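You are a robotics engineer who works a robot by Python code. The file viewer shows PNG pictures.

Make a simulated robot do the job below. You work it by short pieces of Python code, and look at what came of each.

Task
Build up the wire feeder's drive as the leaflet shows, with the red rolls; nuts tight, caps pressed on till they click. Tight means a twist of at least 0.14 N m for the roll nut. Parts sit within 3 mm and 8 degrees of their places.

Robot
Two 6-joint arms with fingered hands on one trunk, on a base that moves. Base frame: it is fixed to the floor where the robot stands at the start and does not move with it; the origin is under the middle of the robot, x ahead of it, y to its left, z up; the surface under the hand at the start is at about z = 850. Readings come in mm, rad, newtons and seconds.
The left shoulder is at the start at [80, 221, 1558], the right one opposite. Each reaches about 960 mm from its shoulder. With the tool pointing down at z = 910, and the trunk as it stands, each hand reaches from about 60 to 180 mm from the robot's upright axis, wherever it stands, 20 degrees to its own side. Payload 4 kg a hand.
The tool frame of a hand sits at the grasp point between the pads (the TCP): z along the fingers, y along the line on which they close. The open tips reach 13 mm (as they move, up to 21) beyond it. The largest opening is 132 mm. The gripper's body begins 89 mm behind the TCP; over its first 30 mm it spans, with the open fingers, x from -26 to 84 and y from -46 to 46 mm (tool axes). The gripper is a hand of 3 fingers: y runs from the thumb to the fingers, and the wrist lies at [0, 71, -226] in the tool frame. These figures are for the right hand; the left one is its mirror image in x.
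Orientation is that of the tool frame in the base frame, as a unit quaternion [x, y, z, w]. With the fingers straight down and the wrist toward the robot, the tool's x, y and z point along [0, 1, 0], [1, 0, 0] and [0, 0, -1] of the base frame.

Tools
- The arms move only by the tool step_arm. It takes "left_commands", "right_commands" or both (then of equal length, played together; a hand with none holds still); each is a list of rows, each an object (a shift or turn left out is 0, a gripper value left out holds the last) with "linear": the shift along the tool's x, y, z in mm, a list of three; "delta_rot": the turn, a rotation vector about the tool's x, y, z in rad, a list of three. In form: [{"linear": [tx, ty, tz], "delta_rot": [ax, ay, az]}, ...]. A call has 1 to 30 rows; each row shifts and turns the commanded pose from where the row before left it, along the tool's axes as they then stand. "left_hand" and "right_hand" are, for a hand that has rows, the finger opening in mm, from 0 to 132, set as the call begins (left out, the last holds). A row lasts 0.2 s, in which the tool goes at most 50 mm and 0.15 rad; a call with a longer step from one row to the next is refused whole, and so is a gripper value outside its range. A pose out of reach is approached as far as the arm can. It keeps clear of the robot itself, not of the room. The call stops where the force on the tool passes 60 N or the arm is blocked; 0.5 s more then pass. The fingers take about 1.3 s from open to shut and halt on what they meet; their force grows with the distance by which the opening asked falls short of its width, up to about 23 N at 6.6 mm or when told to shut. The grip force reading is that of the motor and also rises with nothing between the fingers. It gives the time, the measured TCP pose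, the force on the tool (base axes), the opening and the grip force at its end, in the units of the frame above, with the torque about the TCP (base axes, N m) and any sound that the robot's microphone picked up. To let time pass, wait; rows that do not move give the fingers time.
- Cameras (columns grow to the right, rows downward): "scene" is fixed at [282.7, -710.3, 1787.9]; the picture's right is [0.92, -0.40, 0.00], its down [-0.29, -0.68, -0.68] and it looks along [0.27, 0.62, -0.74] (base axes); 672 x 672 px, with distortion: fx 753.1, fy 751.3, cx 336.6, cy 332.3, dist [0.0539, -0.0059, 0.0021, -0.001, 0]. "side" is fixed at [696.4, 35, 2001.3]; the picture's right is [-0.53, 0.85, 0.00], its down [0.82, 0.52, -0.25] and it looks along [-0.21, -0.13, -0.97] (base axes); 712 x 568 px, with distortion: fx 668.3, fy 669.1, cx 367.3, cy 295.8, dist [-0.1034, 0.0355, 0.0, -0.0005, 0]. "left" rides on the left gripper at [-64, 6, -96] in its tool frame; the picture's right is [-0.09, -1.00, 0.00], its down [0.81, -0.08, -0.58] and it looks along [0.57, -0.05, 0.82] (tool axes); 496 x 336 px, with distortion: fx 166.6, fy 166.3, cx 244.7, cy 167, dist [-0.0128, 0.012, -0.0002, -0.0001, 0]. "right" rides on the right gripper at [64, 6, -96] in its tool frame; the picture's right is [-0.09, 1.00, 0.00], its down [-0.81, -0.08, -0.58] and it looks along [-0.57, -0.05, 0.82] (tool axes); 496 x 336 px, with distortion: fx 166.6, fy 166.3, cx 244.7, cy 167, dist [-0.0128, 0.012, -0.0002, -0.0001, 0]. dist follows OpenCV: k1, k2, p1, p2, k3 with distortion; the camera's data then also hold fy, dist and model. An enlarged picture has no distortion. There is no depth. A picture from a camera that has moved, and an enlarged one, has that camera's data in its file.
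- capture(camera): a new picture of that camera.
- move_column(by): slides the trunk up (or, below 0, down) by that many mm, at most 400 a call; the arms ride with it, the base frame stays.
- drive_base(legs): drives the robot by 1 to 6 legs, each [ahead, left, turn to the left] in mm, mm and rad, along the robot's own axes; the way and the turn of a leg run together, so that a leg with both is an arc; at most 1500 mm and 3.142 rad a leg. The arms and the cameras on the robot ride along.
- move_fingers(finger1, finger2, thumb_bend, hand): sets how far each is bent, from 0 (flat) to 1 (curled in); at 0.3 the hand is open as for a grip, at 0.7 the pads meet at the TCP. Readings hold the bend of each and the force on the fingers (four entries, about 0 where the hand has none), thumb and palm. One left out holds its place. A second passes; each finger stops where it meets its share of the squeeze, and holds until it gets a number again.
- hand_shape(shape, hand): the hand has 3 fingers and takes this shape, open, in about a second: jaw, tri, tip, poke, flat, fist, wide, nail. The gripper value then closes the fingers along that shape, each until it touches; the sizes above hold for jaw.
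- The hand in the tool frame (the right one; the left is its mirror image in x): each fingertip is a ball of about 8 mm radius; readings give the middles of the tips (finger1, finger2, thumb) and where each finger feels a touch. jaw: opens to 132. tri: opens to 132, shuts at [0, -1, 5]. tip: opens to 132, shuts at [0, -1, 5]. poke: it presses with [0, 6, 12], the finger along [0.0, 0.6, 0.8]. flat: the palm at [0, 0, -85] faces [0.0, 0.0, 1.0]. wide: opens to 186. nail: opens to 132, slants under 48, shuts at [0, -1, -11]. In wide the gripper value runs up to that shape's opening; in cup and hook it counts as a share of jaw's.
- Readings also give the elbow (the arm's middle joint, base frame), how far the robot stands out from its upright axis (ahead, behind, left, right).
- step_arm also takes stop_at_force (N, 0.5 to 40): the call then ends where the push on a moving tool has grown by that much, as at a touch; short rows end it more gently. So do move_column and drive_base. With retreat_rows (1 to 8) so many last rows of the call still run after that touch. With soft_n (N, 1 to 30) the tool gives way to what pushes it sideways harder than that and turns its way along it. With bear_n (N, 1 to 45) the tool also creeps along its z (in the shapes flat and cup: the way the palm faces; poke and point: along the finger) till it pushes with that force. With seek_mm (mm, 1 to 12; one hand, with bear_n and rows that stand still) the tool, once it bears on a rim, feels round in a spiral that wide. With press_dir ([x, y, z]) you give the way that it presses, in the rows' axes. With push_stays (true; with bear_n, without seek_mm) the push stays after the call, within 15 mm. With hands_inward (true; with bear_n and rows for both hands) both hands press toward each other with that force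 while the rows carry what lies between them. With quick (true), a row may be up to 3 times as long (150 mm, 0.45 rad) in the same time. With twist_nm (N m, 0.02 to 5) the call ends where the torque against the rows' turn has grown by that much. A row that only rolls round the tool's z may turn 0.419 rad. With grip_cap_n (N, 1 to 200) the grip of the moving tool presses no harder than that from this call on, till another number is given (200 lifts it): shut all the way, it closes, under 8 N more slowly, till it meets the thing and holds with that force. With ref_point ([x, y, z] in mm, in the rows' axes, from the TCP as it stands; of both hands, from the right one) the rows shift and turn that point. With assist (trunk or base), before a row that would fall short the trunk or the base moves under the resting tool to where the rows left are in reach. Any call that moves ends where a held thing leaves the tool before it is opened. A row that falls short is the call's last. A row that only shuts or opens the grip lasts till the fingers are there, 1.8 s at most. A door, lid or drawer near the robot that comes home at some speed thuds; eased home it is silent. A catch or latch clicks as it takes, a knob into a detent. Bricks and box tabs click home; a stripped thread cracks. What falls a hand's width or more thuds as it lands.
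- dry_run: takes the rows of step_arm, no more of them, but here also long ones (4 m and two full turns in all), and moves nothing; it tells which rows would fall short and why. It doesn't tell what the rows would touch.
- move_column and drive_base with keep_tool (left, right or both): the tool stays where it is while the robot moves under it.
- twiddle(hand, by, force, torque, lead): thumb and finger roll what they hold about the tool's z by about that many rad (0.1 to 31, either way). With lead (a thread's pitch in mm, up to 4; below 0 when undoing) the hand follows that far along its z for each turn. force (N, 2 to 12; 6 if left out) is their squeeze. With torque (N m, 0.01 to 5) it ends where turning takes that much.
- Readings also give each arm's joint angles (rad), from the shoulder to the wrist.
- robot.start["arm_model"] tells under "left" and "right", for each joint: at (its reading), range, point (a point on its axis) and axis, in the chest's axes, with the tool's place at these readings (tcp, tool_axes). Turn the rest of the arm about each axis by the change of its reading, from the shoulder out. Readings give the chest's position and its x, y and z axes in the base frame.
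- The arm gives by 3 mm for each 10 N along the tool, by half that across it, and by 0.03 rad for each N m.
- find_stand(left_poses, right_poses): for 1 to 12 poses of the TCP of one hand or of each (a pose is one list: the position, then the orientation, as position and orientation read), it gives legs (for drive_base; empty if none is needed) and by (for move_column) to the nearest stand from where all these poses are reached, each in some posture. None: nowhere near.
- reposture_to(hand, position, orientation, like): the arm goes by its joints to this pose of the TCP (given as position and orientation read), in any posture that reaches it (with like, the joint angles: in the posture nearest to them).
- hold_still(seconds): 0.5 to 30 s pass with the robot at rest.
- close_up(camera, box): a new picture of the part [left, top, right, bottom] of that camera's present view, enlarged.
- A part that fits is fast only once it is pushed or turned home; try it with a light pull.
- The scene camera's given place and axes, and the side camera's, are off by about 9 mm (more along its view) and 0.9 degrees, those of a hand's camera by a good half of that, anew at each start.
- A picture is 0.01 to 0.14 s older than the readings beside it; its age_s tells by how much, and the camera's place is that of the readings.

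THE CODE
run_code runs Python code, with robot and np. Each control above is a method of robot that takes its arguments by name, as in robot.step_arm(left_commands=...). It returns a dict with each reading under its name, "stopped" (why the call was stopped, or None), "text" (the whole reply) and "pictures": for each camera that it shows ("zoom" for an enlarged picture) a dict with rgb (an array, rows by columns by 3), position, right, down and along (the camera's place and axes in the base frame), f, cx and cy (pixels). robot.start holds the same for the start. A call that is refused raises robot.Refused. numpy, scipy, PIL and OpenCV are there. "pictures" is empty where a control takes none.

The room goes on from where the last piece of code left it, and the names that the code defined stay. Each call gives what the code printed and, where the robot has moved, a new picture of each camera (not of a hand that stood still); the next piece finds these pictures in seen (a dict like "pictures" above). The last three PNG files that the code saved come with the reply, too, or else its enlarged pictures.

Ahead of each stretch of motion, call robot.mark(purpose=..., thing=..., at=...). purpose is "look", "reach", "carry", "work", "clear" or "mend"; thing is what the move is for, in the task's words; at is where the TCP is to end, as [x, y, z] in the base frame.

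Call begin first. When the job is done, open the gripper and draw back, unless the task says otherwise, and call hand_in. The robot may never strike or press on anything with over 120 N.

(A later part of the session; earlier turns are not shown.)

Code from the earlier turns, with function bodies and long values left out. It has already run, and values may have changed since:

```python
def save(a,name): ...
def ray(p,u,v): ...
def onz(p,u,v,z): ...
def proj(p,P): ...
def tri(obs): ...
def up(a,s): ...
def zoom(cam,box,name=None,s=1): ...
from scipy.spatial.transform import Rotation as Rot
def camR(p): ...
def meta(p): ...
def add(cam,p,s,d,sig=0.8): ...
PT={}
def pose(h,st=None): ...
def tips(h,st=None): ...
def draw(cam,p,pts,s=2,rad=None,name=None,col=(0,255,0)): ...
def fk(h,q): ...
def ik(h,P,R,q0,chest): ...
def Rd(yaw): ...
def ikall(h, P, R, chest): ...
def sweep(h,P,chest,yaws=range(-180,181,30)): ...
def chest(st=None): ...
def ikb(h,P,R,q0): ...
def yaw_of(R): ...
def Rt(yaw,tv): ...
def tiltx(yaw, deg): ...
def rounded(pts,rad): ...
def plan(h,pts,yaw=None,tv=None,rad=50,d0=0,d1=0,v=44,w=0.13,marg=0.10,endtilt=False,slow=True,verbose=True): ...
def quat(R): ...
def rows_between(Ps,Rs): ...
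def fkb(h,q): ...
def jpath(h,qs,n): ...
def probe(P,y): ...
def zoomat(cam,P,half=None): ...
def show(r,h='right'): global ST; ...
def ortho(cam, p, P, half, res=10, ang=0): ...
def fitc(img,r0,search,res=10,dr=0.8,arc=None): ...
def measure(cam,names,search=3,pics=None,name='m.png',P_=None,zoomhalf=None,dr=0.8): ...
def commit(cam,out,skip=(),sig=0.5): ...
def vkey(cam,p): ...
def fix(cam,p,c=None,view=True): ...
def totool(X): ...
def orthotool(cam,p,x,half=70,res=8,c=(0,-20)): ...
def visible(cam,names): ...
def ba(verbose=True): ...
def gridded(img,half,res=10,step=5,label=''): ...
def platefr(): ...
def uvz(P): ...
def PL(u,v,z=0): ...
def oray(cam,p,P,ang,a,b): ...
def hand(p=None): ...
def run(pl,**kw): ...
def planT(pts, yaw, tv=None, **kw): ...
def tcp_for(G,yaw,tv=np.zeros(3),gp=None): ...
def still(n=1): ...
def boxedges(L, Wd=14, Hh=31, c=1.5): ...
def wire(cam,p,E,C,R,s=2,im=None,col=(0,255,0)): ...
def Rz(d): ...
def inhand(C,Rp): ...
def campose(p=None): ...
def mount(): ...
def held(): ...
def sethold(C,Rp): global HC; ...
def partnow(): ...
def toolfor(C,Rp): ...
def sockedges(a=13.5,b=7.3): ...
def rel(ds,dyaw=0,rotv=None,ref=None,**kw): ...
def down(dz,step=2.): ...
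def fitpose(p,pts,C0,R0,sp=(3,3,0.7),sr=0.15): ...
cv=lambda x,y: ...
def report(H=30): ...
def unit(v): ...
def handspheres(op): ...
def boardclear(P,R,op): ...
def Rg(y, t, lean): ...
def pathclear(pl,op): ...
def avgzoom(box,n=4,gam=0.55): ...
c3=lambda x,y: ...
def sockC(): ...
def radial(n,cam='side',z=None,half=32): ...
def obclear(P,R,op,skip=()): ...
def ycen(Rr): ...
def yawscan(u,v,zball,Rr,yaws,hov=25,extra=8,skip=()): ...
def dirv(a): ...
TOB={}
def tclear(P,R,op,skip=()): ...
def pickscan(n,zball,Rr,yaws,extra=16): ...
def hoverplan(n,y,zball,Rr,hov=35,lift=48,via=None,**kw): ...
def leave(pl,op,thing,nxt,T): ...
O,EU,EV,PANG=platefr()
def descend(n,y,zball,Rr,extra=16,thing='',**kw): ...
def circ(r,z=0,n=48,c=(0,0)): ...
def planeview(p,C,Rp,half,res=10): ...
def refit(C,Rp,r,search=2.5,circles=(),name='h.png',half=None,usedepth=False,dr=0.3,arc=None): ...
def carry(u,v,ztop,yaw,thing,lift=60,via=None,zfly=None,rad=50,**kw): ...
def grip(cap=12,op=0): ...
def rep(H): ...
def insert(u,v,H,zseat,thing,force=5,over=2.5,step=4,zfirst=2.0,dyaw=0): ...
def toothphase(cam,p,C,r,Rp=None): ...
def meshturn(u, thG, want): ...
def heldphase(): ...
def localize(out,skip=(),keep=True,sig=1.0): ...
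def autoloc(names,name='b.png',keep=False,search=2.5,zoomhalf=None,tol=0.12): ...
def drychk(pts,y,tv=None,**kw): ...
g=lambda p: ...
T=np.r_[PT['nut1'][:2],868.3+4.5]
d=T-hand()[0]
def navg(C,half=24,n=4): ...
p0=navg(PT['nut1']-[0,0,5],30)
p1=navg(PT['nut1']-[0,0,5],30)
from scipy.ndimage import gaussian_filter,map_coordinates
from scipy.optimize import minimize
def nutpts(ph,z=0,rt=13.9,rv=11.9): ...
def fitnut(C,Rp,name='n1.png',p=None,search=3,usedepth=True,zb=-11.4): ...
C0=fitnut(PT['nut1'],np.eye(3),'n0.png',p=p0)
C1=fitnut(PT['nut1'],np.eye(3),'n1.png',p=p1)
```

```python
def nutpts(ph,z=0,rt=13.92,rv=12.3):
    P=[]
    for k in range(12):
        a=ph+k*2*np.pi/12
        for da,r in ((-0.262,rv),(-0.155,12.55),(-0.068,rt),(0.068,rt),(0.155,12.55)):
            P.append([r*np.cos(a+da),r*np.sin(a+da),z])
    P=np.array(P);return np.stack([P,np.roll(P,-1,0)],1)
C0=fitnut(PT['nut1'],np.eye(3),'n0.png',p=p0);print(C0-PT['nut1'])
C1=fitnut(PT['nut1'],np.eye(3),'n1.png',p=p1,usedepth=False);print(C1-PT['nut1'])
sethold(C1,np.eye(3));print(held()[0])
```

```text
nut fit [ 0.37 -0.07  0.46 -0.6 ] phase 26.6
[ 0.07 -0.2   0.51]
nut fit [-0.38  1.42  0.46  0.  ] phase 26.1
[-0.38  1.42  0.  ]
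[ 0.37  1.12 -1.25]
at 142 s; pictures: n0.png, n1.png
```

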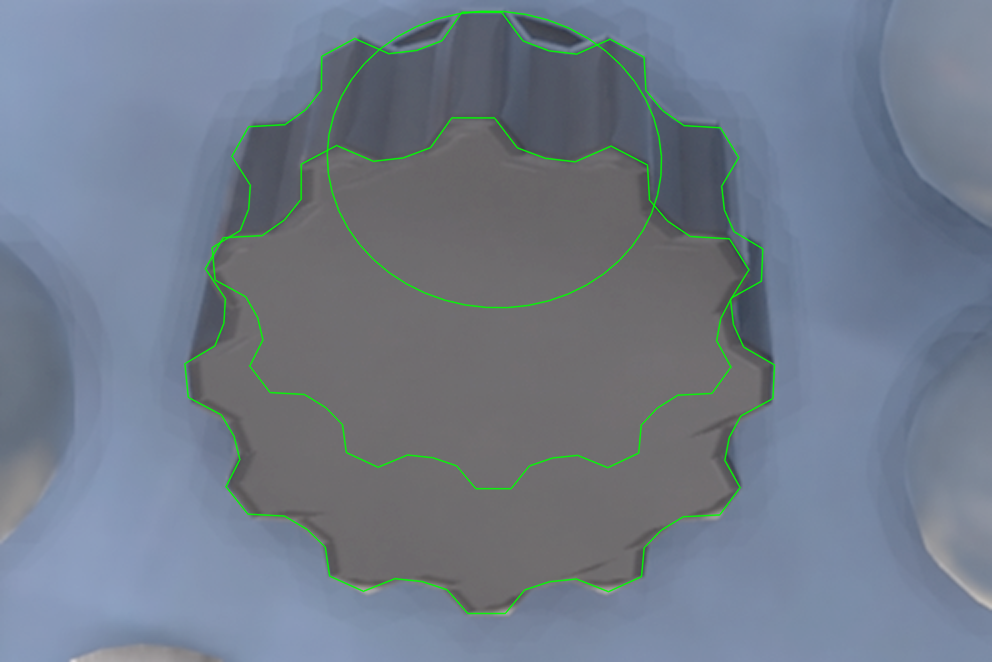

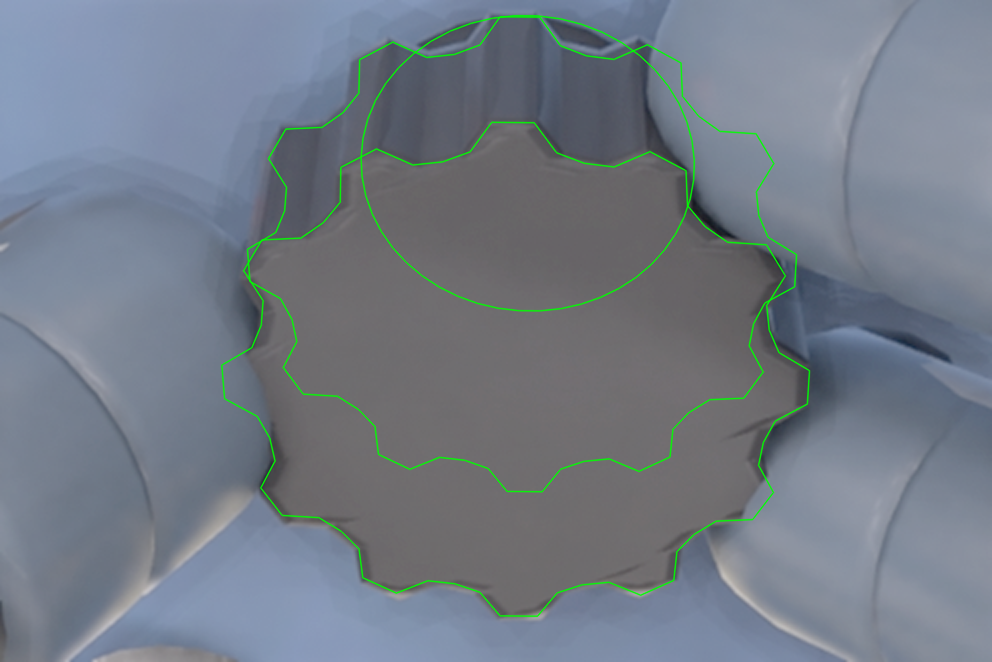

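```python
def fitnut(C,Rp,name='n1.png',p=None,search=3,usedepth=True,zb=-11.4,tilt=True):
    p=p or navg(C-[0,0,5],32);q=fix('right',p)
    g=(p['rgb'].astype(float)/255)**0.5
    def G(s):
        gx=np.stack([gaussian_filter(g[...,k],s,order=(0,1)) for k in range(3)],-1);gy=np.stack([gaussian_filter(g[...,k],s,order=(1,0)) for k in range(3)],-1)
        m=np.sqrt((gx**2+gy**2).sum(-1));return np.minimum(m,np.percentile(m,96))
    cp,_=campose(p);ray=(C-cp)/np.linalg.norm(C-cp);tc=Rp.T@(cp-C);tc[2]=0;tc/=np.linalg.norm(tc)
    def RR(x): return Rp@Rot.from_rotvec([x[4],x[5],0]).as_matrix()
    def pts(x,bot):
        E=nutpts(x[2],-0.5);S=np.concatenate([E[:,0]*t+E[:,1]*(1-t) for t in (0.17,0.5,0.83)])
        if bot:
            B=S[(S@tc)/np.hypot(S[:,0],S[:,1])>0.72].copy();B[:,2]=zb;S=np.vstack([S,B,B])
        return C+Rp@[x[0],x[1],0]+ray*x[3]+S@RR(x).T
    def sc(x,M,bot=False):
        W=pts(x,bot);D=W-q['position'];z=D@q['along'];u=q['f']*(D@q['right'])/z+q['cx'];v=q['f']*(D@q['down'])/z+q['cy']
        return -map_coordinates(M,[v,u],order=1).mean()
    M=G(2.5);best=min(((sc([a,b,ph,0,0,0],M),a,b,ph) for a in np.arange(-search,search+.1,0.5) for b in np.arange(-search,search+.1,0.5) for ph in np.arange(0,np.pi/6,0.05)))
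    x=np.array(list(best[1:])+[0.,0,0]);mask=np.array([1,1,1,usedepth,tilt,tilt],float)
    for s in (2.5,1.5,1):
        M=G(s);x=minimize(lambda y:sc(y*mask,M,tilt),x,method='Nelder-Mead',options=dict(initial_simplex=x+np.vstack([np.zeros(6),np.diag([.3,.3,.02,1.,.03,.03])]),xatol=1e-3,fatol=1e-8,maxfev=1500)).x*mask
    C2=C+Rp@[x[0],x[1],0]+ray*x[3];R2=RR(x);print('nut fit',x[[0,1,3]].round(2),'phase %.1f'%np.degrees(x[2]),'axis',np.degrees(R2[:2,2]).round(1))
    if name:
        p=dict(p);p['rgb']=(255*g).astype(np.uint8)
        save(wire('right',p,np.concatenate([nutpts(x[2],-0.5),nutpts(x[2],zb),circ(8.8,-22)]),C2,R2,2),name)
    return C2,R2
C0,R0_=fitnut(PT['nut1'],np.eye(3),None,p=p0);print(C0-PT['nut1'])
C1,R1_=fitnut(PT['nut1'],np.eye(3),None,p=p1);print(C1-PT['nut1'])
sethold(C1,np.eye(3));TOB.pop('nut1',None)
pl=carry(-40,-20,35.7+6+22.3,200,'roll nut',lift=75,zfly=1004)
run(pl)
autoloc(['shR','pvR','pvL','tpL'])
C,Rp=partnow();C2,R2=fitnut(C,Rp);sethold(C2,R2);rep(22.3)
```

```text
nut fit [ 0.37 -0.05 -0.93] phase 26.5 axis [0.1 0.5]
[-0.1  -0.24  0.78]
nut fit [-0.32  1.4  -1.22] phase 25.9 axis [-0.4  1.8]
[-0.93  1.16  1.02]
plan right: 14 rows, L 436, tilt max 0 deg, worst margin (np.float64(0.2), 5, 2), ik err 0.0, q end [-1.26  0.22  0.    1.41 -0.57 -1.22 -2.14]
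t 144.9 stopped: None | P [505.3 247.  981. ] yaw 199.8 tilt [-0.44  0.17  0.  ] | F [0.5, -0.1, 0.1] T [0.02, 0.0, 0.02] | open 19.7 grip 9.7
   tips [[11.9, 17.6, 4.7], [-11.7, 17.0, 4.3], [-0.2, -19.1, 3.8]] ff [4.4, 4.6, 0.0, 0.0, 8.5, 0.0] q [-1.271, 0.225, 0.0, 1.405, -0.576, -1.227, -2.133]
   >> right_touch: [[7.5, 12.7, 5.1], [-8.4, 13.2, 5.0], [-0.2, -12.0, 4.1]] | right joints allow a turn about the tool's z of: [1.571, -0.698]
skipped ['tpL']
view [ 0.42 -0.13 -0.74  0.41  0.16  0.09] resid {'shR': 0.2, 'pvR': 0.2, 'pvL': 0.1}
nut fit [ 0.05  0.07 -0.46] phase 26.3 axis [-1.7  1. ]
top [-40.1  -20.78  63.51] bottom [-39.69 -20.11  41.22]
at 145 s; pictures: scene, right, side, b.png, n1.png
```

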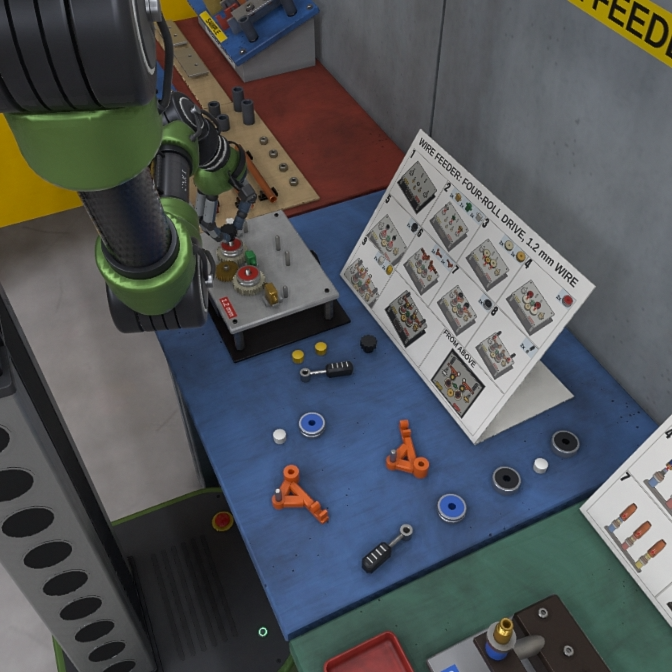

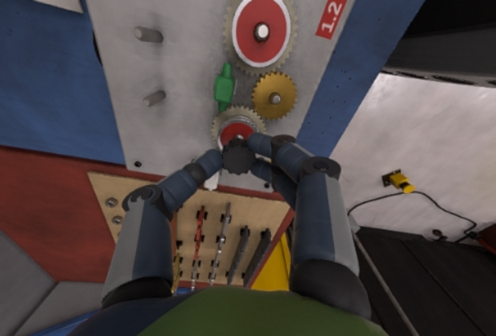

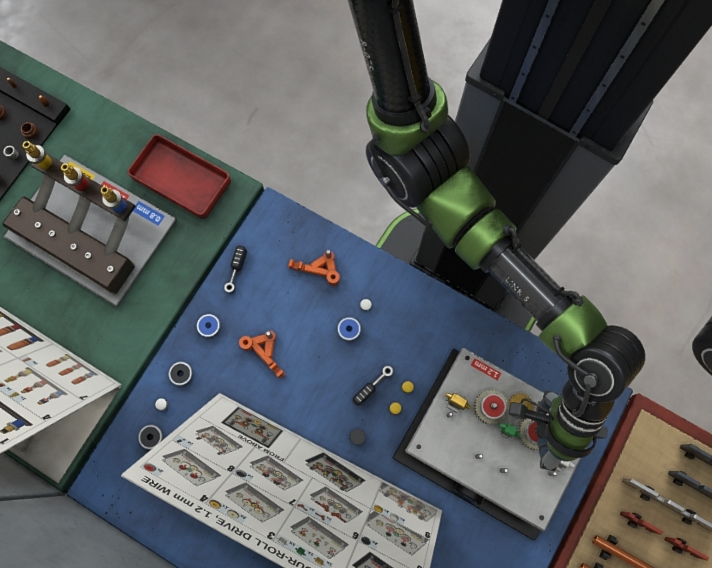

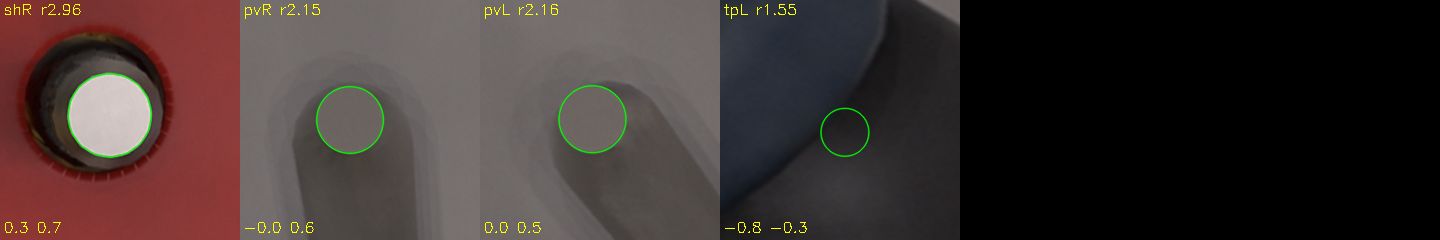

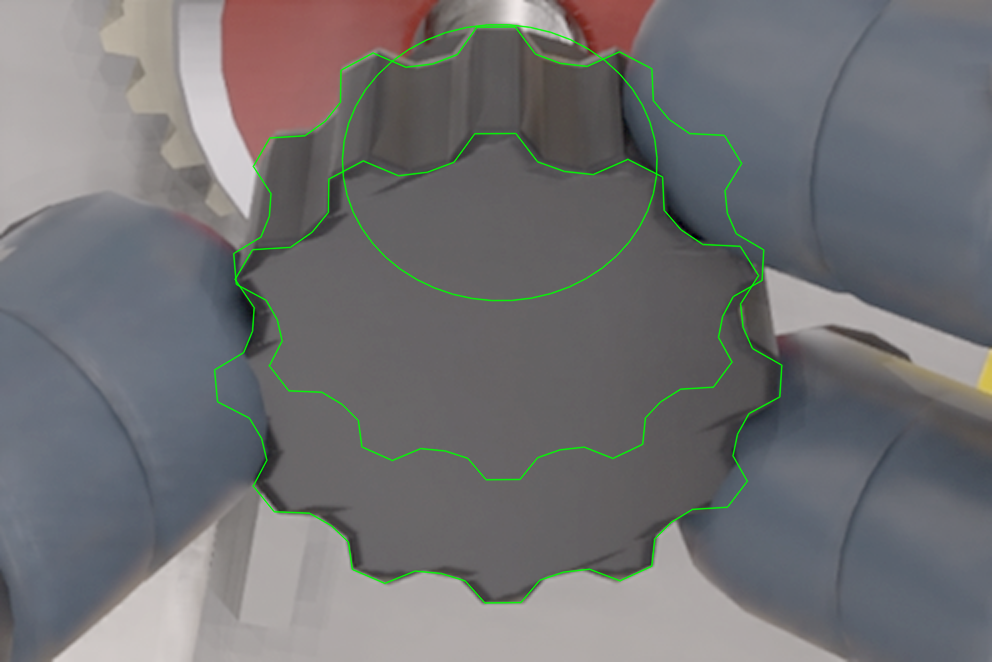

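```python
insert(-39.8,-20,22.3,26.7,'roll nut',force=3,over=0.5,step=2,zfirst=2)
autoloc(['shR','pvR','pvL'],name=None)
C,Rp=partnow();C2,R2=fitnut(C,Rp);sethold(C2,R2);rep(22.3);print(uvz(hand()[0]))
```

```text
top [-40.1  -20.78  63.51] bottom [-39.69 -20.11  41.22]
t 146.6 stopped: stopped in row 6 (right hand): the force on the tool changed by as much as was asked; the commanded pose now lies on the row's line, as far along as the tool got | P [504.9 246.  974.7] yaw 200.0 tilt [-0.47  0.33  0.  ] | F [1.2, -2.8, 0.5] T [0.0, -0.02, 0.01] | open 19.7 grip 10.1
   tips [[12.5, 16.0, 5.1], [-12.8, 16.1, 5.1], [-0.2, -19.1, 3.8]] ff [5.7, 5.1, 0.1, 0.0, 9.8, 0.0] q [-1.271, 0.223, 0.0, 1.384, -0.579, -1.21, -2.122]
   >> right_touch: [[8.5, 12.0, 5.0], [-8.0, 11.7, 4.5], [-0.4, -13.7, 4.3]] | right joints allow a turn about the tool's z of: [1.571, -0.698] | stopped in row 6 (right hand): the force on the tool changed by as much as was asked; the commanded pose now lies on the row's line, as far along as the tool got
view [-0.53 -0.61  0.15  0.44 -0.95  0.9 ] resid {'shR': 0.3, 'pvR': 0.2, 'pvL': 0.4}
nut fit [-0.02 -0.63 -0.09] phase 26.4 axis [-0.8  1. ]
top [-38.99 -19.89  56.52] bottom [-38.58 -19.58  34.22]
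[-40.67 -19.66  53.76]
at 147 s; pictures: scene, right, side, n1.png
```

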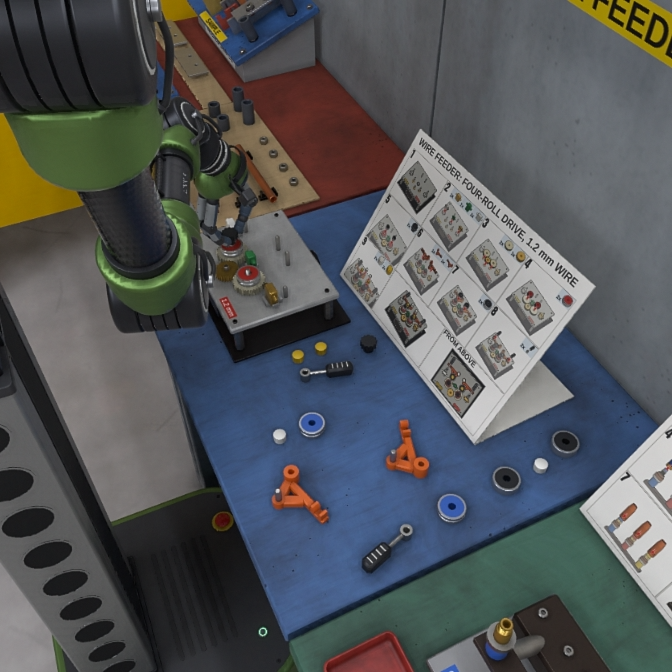

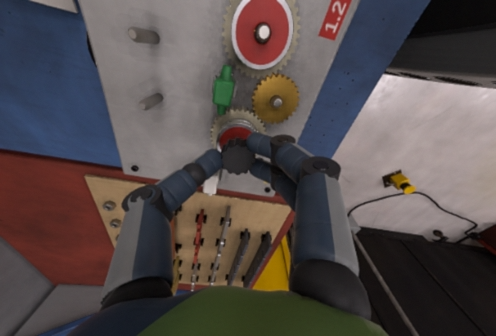

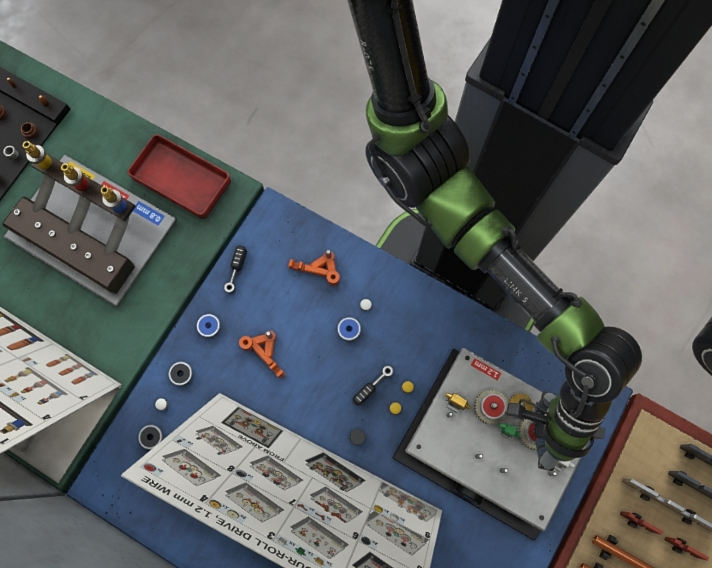

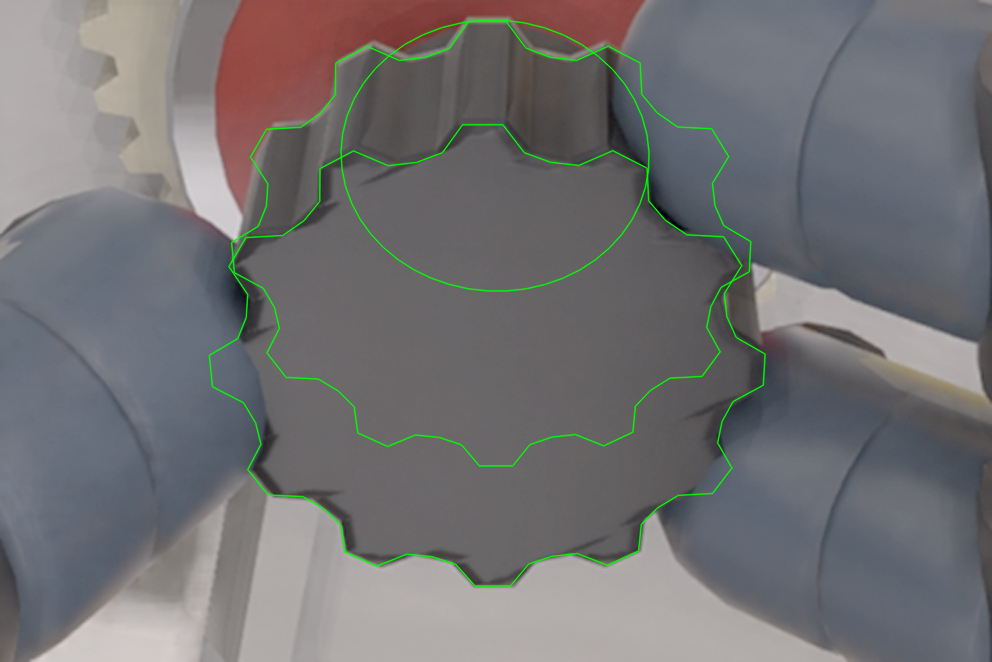

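```python
robot.mark(purpose='carry',thing='roll nut',at=list(pose('right')[0]-[0,0,3]))
rel([1.1*EU+0.1*EV]+down(6,1),stop_at_force=4)
autoloc(['shR','pvR','pvL'],name=None)
C,Rp=partnow();C2,R2=fitnut(C,Rp);sethold(C2,R2);rep(22.3);print(uvz(hand()[0]))
```

```text
t 148.3 stopped: stopped in row 6 (right hand): the force on the tool changed by as much as was asked; the commanded pose now lies on the row's line, as far along as the tool got | P [505.  245.7 974.7] yaw 200.0 tilt [-0.38  0.26  0.  ] | F [-0.5, 2.5, 0.4] T [0.0, 0.02, 0.02] | open 19.7 grip 10.1
   tips [[12.5, 16.0, 5.1], [-12.8, 16.1, 5.1], [-0.2, -19.1, 3.8]] ff [4.7, 6.4, 0.1, 0.0, 9.8, 0.0] q [-1.269, 0.22, 0.0, 1.389, -0.578, -1.208, -2.124]
   >> right_touch: [[8.4, 12.7, 4.4], [-8.0, 12.4, 4.9], [0.3, -13.3, 3.7]] | right joints allow a turn about the tool's z of: [1.571, -0.698] | stopped in row 6 (right hand): the force on the tool changed by as much as was asked; the commanded pose now lies on the row's line, as far along as the tool got
view [-0.46 -0.59  0.16  0.38 -0.85  0.86] resid {'shR': 0.3, 'pvR': 0.1, 'pvL': 0.4}
nut fit [0.26 0.11 0.08] phase 26.5 axis [-0.3  0.7]
top [-38.96 -19.85  56.45] bottom [-38.68 -19.75  34.15]
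[-40.33 -19.58  53.77]
at 148 s; pictures: scene, side, n1.png
```

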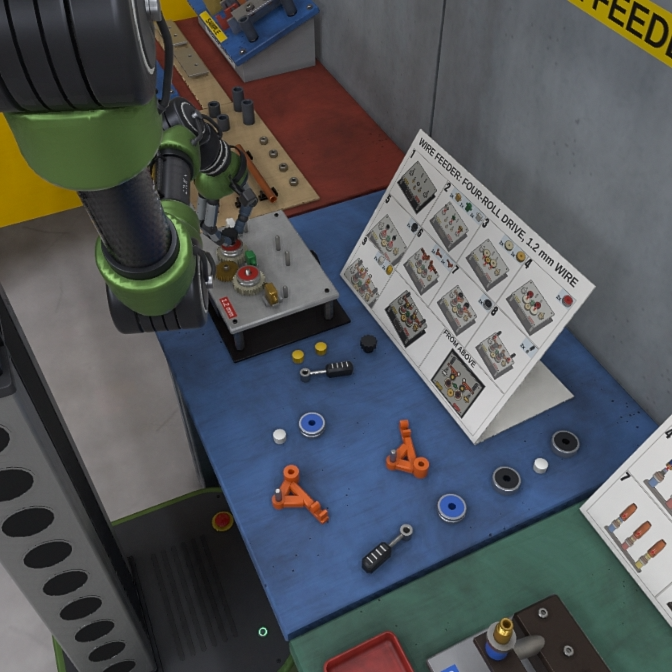

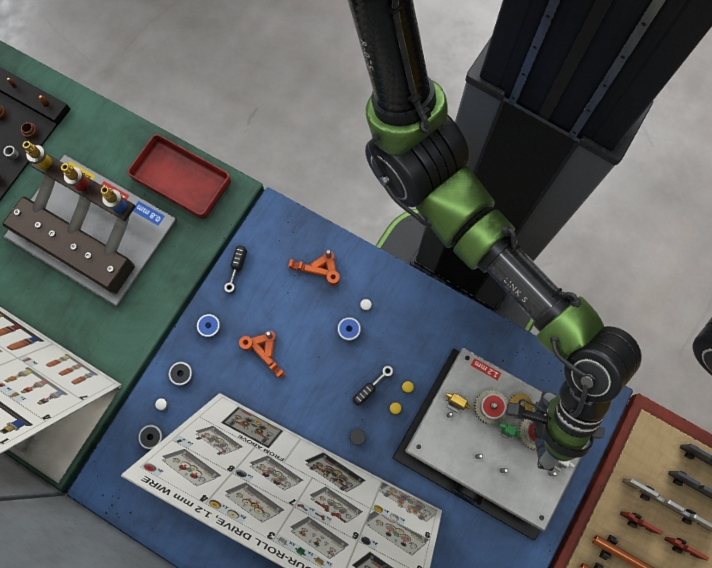

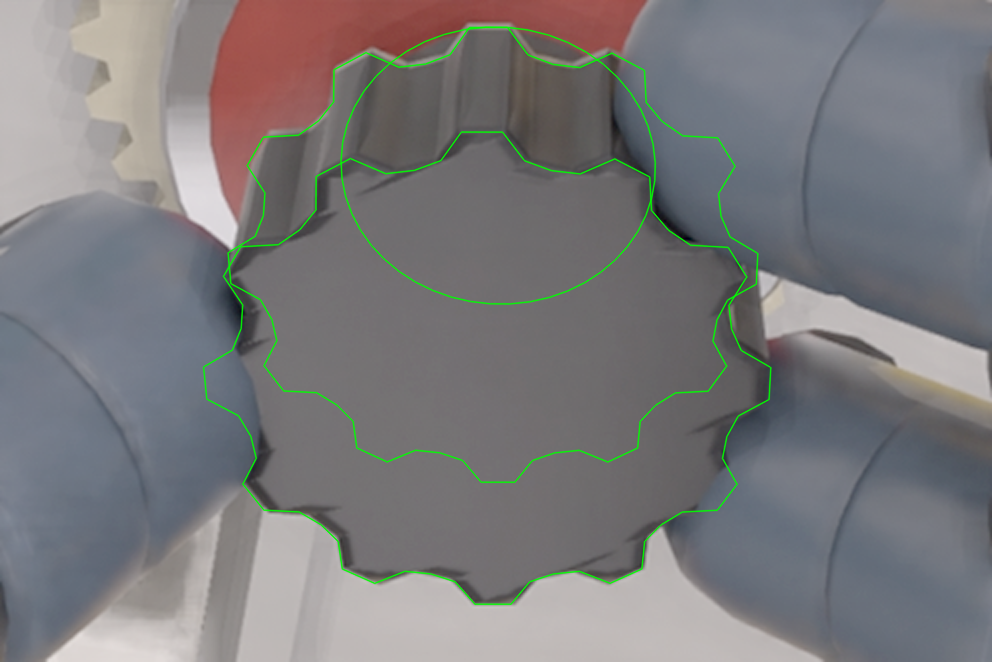

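```python
robot.mark(purpose='work',thing='roll nut',at=list(pose('right')[0]-[0,0,7]))
r=robot.twiddle(hand='right',by=6.3,force=8,torque=0.18,lead=1.25)
show(r);print(r['text'])
autoloc(['shR','pvR','pvL'],name='b.png')
C2,R2=fitnut(PL(-39.4,-19.9,55),np.eye(3));print(uvz(C2),uvz(hand()[0]))
```

```text
t 191.9 stopped: None | P [506.2 245.9 973.4] yaw 139.0 tilt [ 0.25 -0.27  0.  ] | F [0.3, -0.1, -0.3] T [-0.01, -0.05, 0.01] | open 29.3 grip 0.1
   tips [[11.9, 23.1, 5.1], [-11.9, 22.1, 4.5], [-0.1, -23.5, 4.9]] ff [0.0, 0.0, 0.0, 0.1, 0.0, 0.0] q [-1.285, 0.433, 0.0, 1.077, -0.642, -1.785, -1.189]
   >> fingers rolled: 6.301 | strokes: 6
clock: 191.9
left_position: [410.5, 781.8, 1104.7]
left_orientation: [0.089, 0.929, 0.358, 0.035]
left_force: [-0.2, 1.0, -0.7]
left_mean force: [0.07, 0.12, 0.14]
left_ft_torque: [0.02, -0.01, 0.0]
left_opening: 132.1
left_grip_force: 0.1
left_shape: jaw
left_bend: [0.3, 0.3, 0.3]
left_finger forces: [0.1, 0.0, 0.0, 0.1, 0.1, 0.0]
left_fingertips: [[-12.0, 74.0, 4.8], [12.2, 74.4, 4.9], [0.1, -74.7, 3.7]]
left_joint angles: [1.381, 0.271, 0.0, 1.67, 0.002, -1.901, 0.002]
left_elbow: [327.9, 357.7, 1230.7]
right_position: [506.2, 245.9, 973.4]
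right_orientation: [-0.415, 0.91, 0.001, 0.003]
right_force: [0.3, -0.1, -0.3]
right_mean force: [-0.18, 0.0, 0.09]
right_ft_torque: [-0.01, -0.05, 0.01]
right_opening: 29.3
right_grip_force: 0.1
right_shape: tip
right_bend: [0.62, 0.62, 0.61]
right_finger forces: [0.0, 0.0, 0.0, 0.1, 0.0, 0.0]
right_fingertips: [[11.9, 23.1, 5.1], [-11.9, 22.1, 4.5], [-0.1, -23.5, 4.9]]
right_joint angles: [-1.285, 0.433, 0.0, 1.077, -0.642, -1.785, -1.189]
right_elbow: [355.2, -38.7, 1260.0]
trunk travel left (down, up): [-837.0, 3.0]
robot x, y, heading: [220.5, 1.8, 0.002]
stands out: [341.0, 290.0, 854.0, 308.0]
chest position: [223.1, 4.4, 1583.8]
chest axes: [[1.0, 0.0001, -0.001], [-0.0001, 1.0, -0.0024], [0.001, 0.0024, 1.0]]
fingers rolled: 6.301
strokes: 6
skipped ['pvL']
view [-0.06  0.04  0.42 -0.02 -0.05  0.27] resid {'shR': 0.2, 'pvR': 0.3}
nut fit [-0.93 -0.11  0.13] phase 23.1 axis [-0.2  0.1]
[-39.37 -20.78  54.9 ] [-40.53 -18.81  52.74]
at 192 s; pictures: scene, right, side, b.png, n1.png
```

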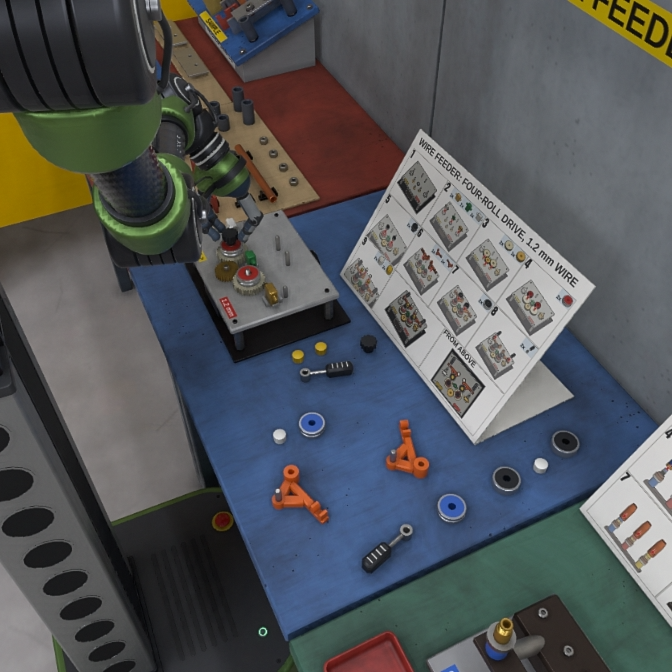

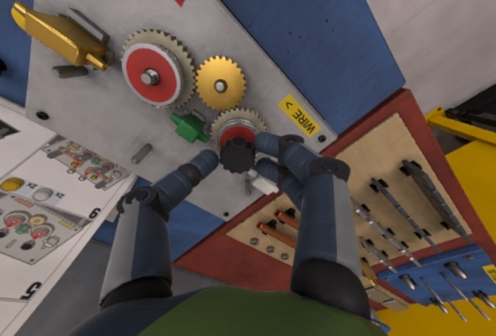

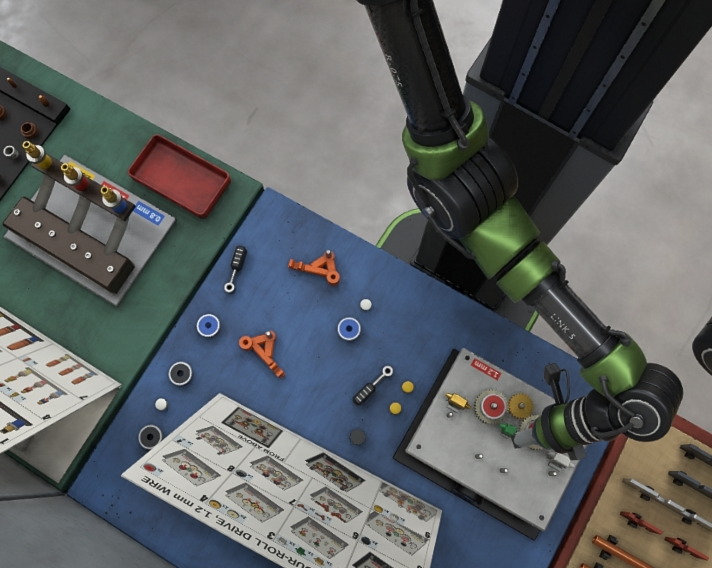

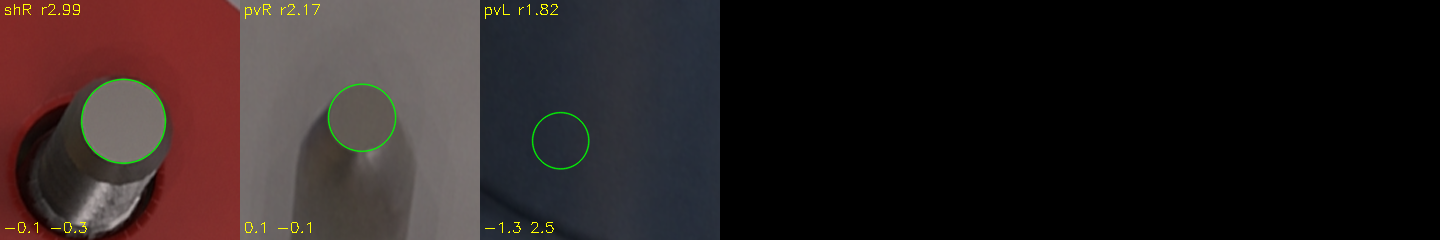

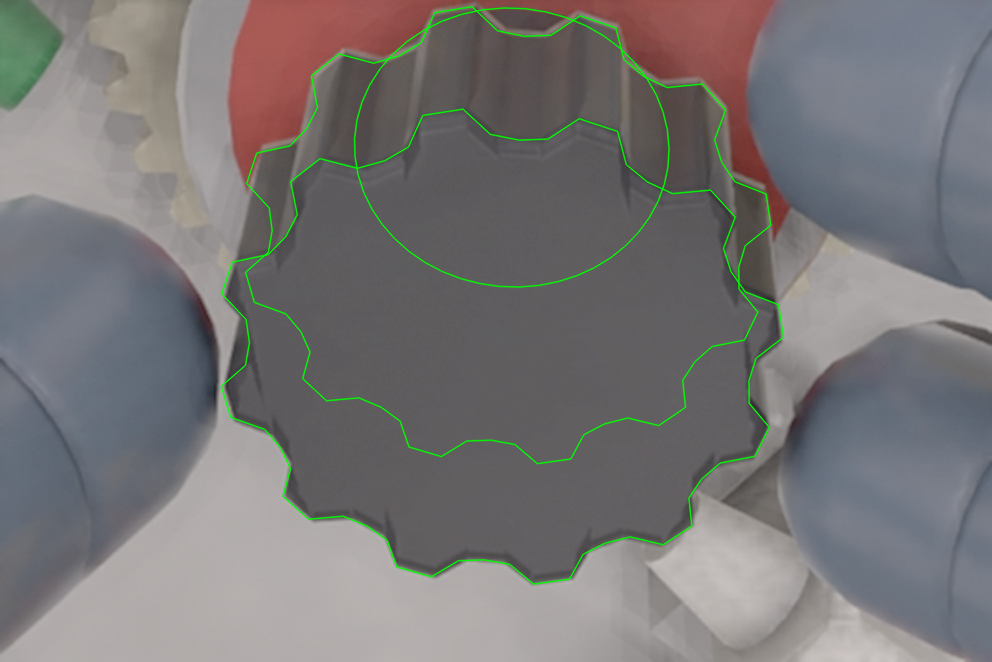

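```python
robot.mark(purpose='work',thing='roll nut',at=list(pose('right')[0]-[0,0,5]))
def rollrows(ang,dz=0,dxy=(0,0,0),ref=None,step=0.4):
    n=int(np.ceil(abs(ang)/step));P,R=pose('right');rows=[]
    for i in range(n):
        W=Rot.from_rotvec([0,0,ang/n]).as_matrix()
        lin=R.T@np.array(dxy,float)/n+[0,0,dz/n]
        if ref is not None: lin=lin+ref-W@ref
        rows.append(dict(linear=[float(a) for a in lin],delta_rot=[0,0,float(ang/n)]));R=R@W
    return rows
show(robot.step_arm(right_commands=rollrows(-np.radians(61),dxy=0.3*EU-0.3*EV)))
print(uvz(hand()[0]))
r=robot.twiddle(hand='right',by=31,force=8,torque=0.2,lead=1.35)
show(r)
```

```text
t 193.1 stopped: None | P [505.2 245.8 974. ] yaw 200.4 tilt [0.13 0.19 0.  ] | F [1.1, -0.9, -1.3] T [0.02, -0.02, 0.01] | open 29.5 grip 0.0
   tips [[11.9, 23.1, 5.1], [-11.9, 22.1, 4.5], [-0.1, -23.5, 4.9]] ff [0.0, 0.1, 0.0, 0.0, 0.0, 0.1] q [-1.269, 0.215, 0.0, 1.395, -0.578, -1.197, -2.122]
   >> right joints allow a turn about the tool's z of: [1.571, -0.698]
[-40.23 -20.77  52.89]
t 259.8 stopped: None | P [505.1 245.8 970.7] yaw 129.7 tilt [1.04 0.5  0.  ] | F [-0.1, -0.2, 0.9] T [0.02, -0.02, -0.03] | open 30.4 grip 0.0
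   tips [[12.2, 23.6, 5.0], [-11.9, 23.5, 4.2], [0.3, -24.3, 4.0]] ff [0.0, 0.0, 0.0, 0.1, 0.1, 0.1] q [-1.269, 0.461, 0.0, 1.028, -0.579, -1.845, -1.049]
   >> fingers rolled: 9.599 | strokes: 9
at 260 s; pictures: scene, right, side
```

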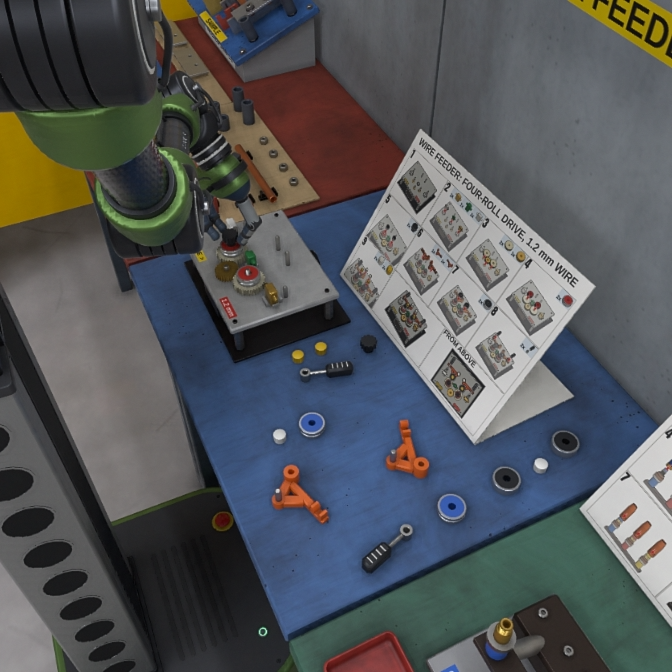

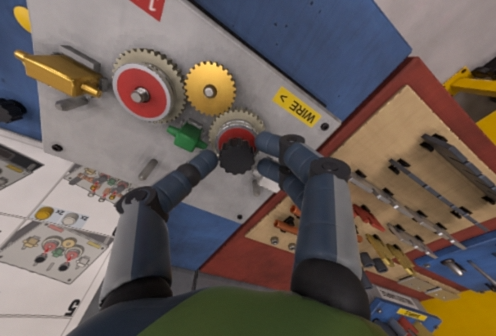

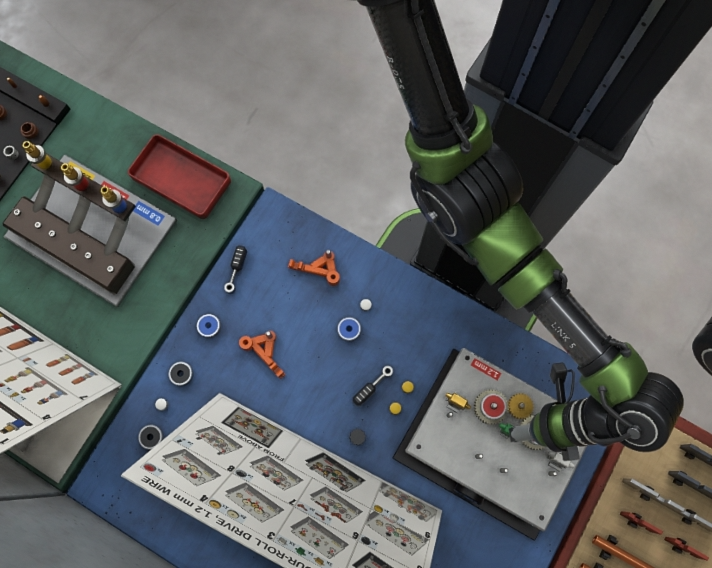

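```python
def nutz(u0,zguess,names,name='n1.png'):
    autoloc(names,name=None)
    C2,R2=fitnut(PL(u0,-20,zguess),np.eye(3),name=name,tilt=False)
    cp,_=campose();ray=C2-cp;A=PL(u0,-20,0);t=((A-cp)[:2]@ray[:2])/(ray[:2]@ray[:2]);Q=cp+t*ray
    print('nut top (depth fit)',uvz(C2),'on axis',uvz(Q),'hand',uvz(hand()[0]));return uvz(Q)[2]
nutz(-39.9,51.5,['shR','pvR','tpR'])
p=zoomat('scene',PL(-40,-20,35),35);save((255*(p['rgb']/255)**0.7).astype(np.uint8),'s1.png')
print({k:r[k] for k in r if not k.startswith(('left','right','pictures','text'))})
```

```text
view [ 0.04 -1.02 -0.09  0.04  0.22 -0.01] resid {'shR': 0.6, 'pvR': 0.3, 'tpR': 0.4}
nut fit [ 0.08  0.08 -1.78] phase 25.7 axis [0. 0.]
nut top (depth fit) [-39.5  -20.77  52.99] on axis [-39.92 -20.01  51.67] hand [-40.56 -19.25  49.87]
{'stopped': None, 'clock': 259.8, 'trunk travel left (down, up)': [-837.0, 3.0], 'robot x, y, heading': [220.5, 1.8, 0.002], 'stands out': [335.0, 290.0, 854.0, 310.0], 'chest position': [223.1, 4.5, 1583.8], 'chest axes': [[1.0, 0.0001, -0.0011], [-0.0001, 1.0, -0.0025], [0.0011, 0.0025, 1.0]], 'fingers rolled': 9.599, 'strokes': 9}
at 260 s; pictures: n1.png, s1.png
```

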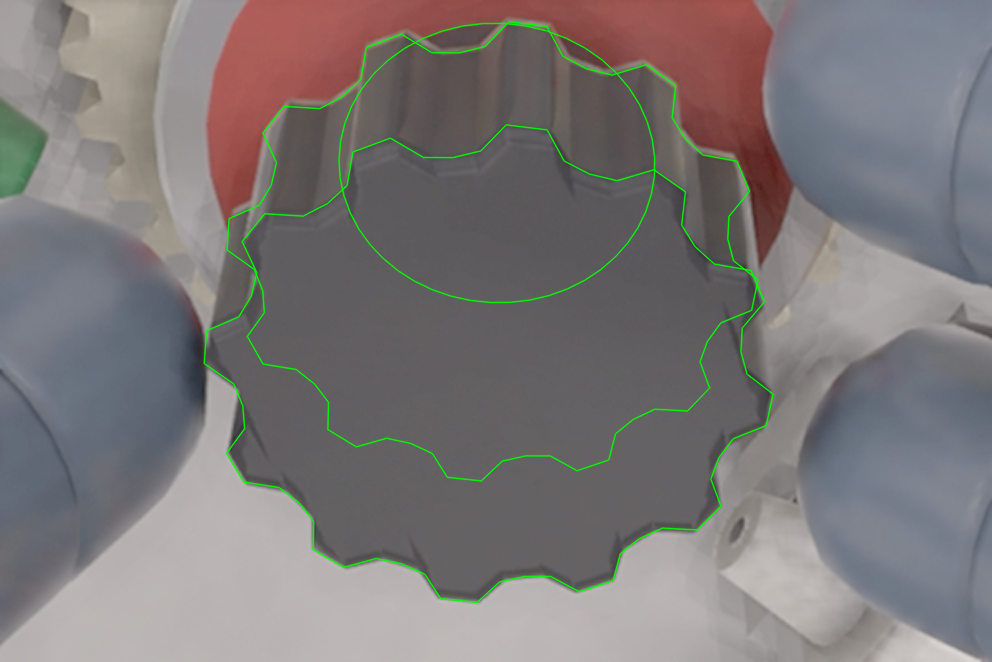

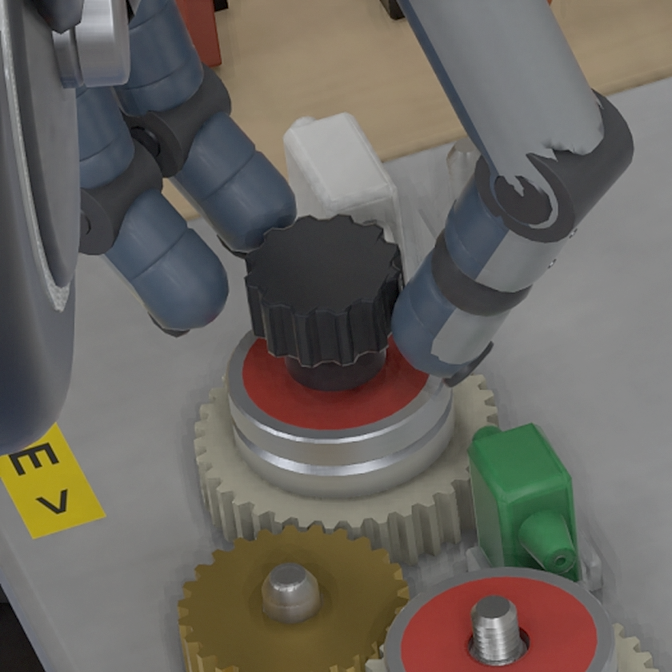

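```python
def backstroke(u0,ztcp,yaw=203):
    P,R=pose('right');H,RH=hand();T=PL(u0,-20,ztcp)+(P-H);Rg=Rd(yaw)
    rv=Rot.from_matrix(R.T@Rg).as_rotvec();n=max(1,int(np.ceil(np.linalg.norm(rv)/0.145)))
    # pure rolls may be fast; the small tilt and shift go with the last, slower row
    tv=rv.copy();roll=rv[2]-0.1*np.sign(rv[2]);rows=rollrows(roll);R2=R@Rot.from_rotvec([0,0,roll]).as_matrix()
    rows.append(dict(linear=[float(a) for a in R2.T@(T-P)],delta_rot=[float(a) for a in Rot.from_matrix(R2.T@Rg).as_rotvec()]))
    r=show(robot.step_arm(right_commands=rows));print(uvz(hand()[0]));return r
robot.mark(purpose='work',thing='roll nut',at=list(pose('right')[0]-[0,0,3]))
backstroke(-40,50.0)
r=robot.twiddle(hand='right',by=31,force=8,torque=0.2,lead=1.25)
show(r)
```

```text
t 261.2 stopped: None | P [504.1 245.9 971.3] yaw 203.0 tilt [-0.32 -0.06 -0.  ] | F [0.4, 0.0, 0.6] T [0.0, 0.01, 0.01] | open 30.9 grip 0.0
   tips [[12.2, 23.6, 5.0], [-11.9, 23.5, 4.2], [-0.4, -25.2, 3.7]] ff [0.2, 0.1, 0.0, 0.0, 0.0, 0.0] q [-1.269, 0.211, 0.0, 1.389, -0.567, -1.169, -2.164]
   >> right joints allow a turn about the tool's z of: [1.745, -0.524]
[-40.58 -21.13  49.1 ]
t 322.3 stopped: None | P [506.2 245.1 967.9] yaw 123.2 tilt [-0.13  0.44  0.  ] | F [-0.1, 0.4, 0.7] T [0.0, 0.05, 0.02] | open 28.6 grip 0.0
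   tips [[11.9, 21.6, 4.8], [-12.1, 22.0, 4.8], [-0.7, -23.9, 4.0]] ff [0.0, 0.1, 0.0, 0.0, 0.0, 0.0] q [-1.264, 0.504, 0.0, 0.944, -0.546, -1.887, -0.942]
   >> fingers rolled: 8.727 | strokes: 8
at 322 s; pictures: scene, right, side
```

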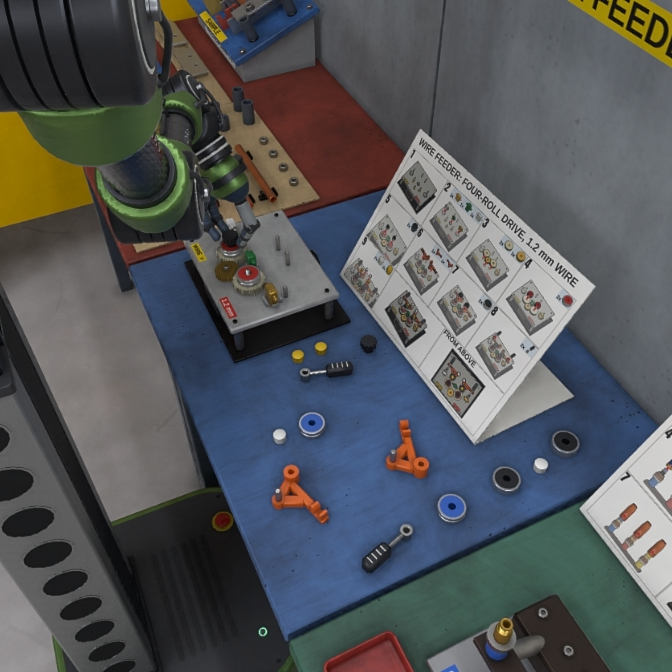

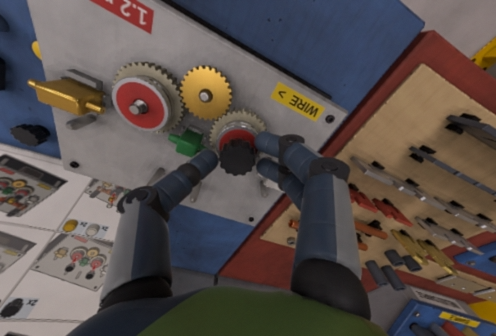

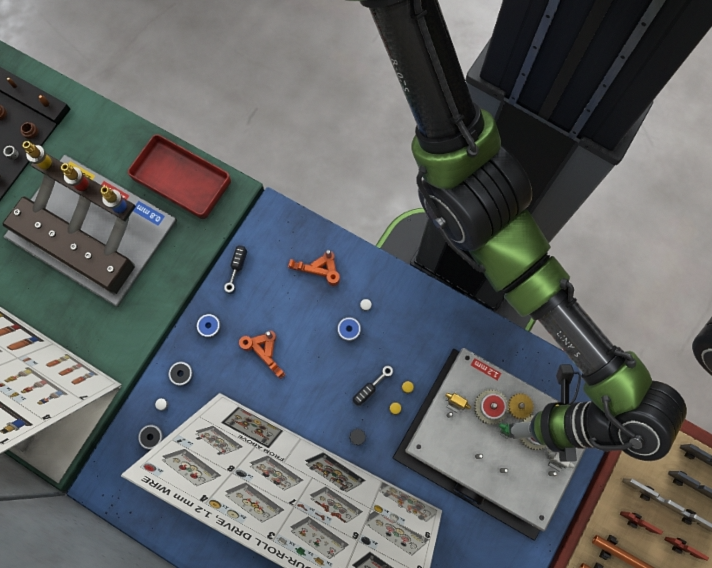

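```python
z=nutz(-39.9,50,['shR','pvR','tpR'],name=None)
robot.mark(purpose='work',thing='roll nut',at=list(pose('right')[0]-[0,0,1]))
backstroke(-39.8,z-1.8)
r=robot.twiddle(hand='right',by=31,force=8,torque=0.2,lead=1.25)
show(r);print(r['text'][-300:])
```

```text
dropped pvR
view [-0.36 -0.93 -0.73  0.45 -0.42 -0.17] resid {'shR': 0.4, 'tpR': 0.2}
nut fit [-0.25 -0.35 -1.47] phase 18.0 axis [0. 0.]
nut top (depth fit) [-39.27 -21.01  51.23] on axis [-39.68 -19.92  49.43] hand [-39.92 -18.65  46.09]
t 323.8 stopped: None | P [505.  244.9 968.9] yaw 202.8 tilt [ 0.03 -0.16  0.  ] | F [0.7, -0.1, -0.1] T [-0.01, -0.01, 0.0] | open 28.6 grip 0.1
   tips [[11.9, 21.6, 4.8], [-12.1, 22.0, 4.8], [-0.7, -23.9, 4.0]] ff [0.1, 0.0, 0.1, 0.0, 0.0, 0.1] q [-1.265, 0.206, 0.0, 1.388, -0.567, -1.157, -2.159]
   >> right joints allow a turn about the tool's z of: [1.745, -0.524]
[-39.4  -19.6   47.25]
t 358.1 stopped: the twist at the wrist rose to the torque asked for | P [502.4 242.2 966.8] yaw 156.7 tilt [-0.38  0.57  0.  ] | F [3.1, -1.8, -0.5] T [-0.01, 0.02, -0.03] | open 23.5 grip 0.0
   tips [[12.2, 11.3, 3.4], [-12.5, 19.5, 4.6], [0.3, -21.5, 2.8]] ff [0.6, 0.3, 0.0, 0.0, 3.9, 0.0] q [-1.299, 0.363, 0.0, 1.166, -0.684, -1.63, -1.445]
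   >> right_touch: [[5.3, 6.5, 4.1], -, [-1.4, -14.1, 2.2]] | fingers rolled: 1.344 | strokes: 4 | stopped: the twist at the wrist rose to the torque asked for
0]
robot x, y, heading: [220.5, 1.8, 0.002]
stands out: [345.0, 290.0, 854.0, 306.0]
chest position: [223.5, 3.6, 1584.3]
chest axes: [[1.0, 0.0001, -0.0013], [-0.0001, 1.0, -0.0021], [0.0013, 0.0021, 1.0]]
fingers rolled: 1.344
strokes: 4
stopped: the twist at the wrist rose to the torque asked for
at 358 s; pictures: scene, right, side, 1489_zoom.png, 1491_zoom.png, 1493_zoom.png
```

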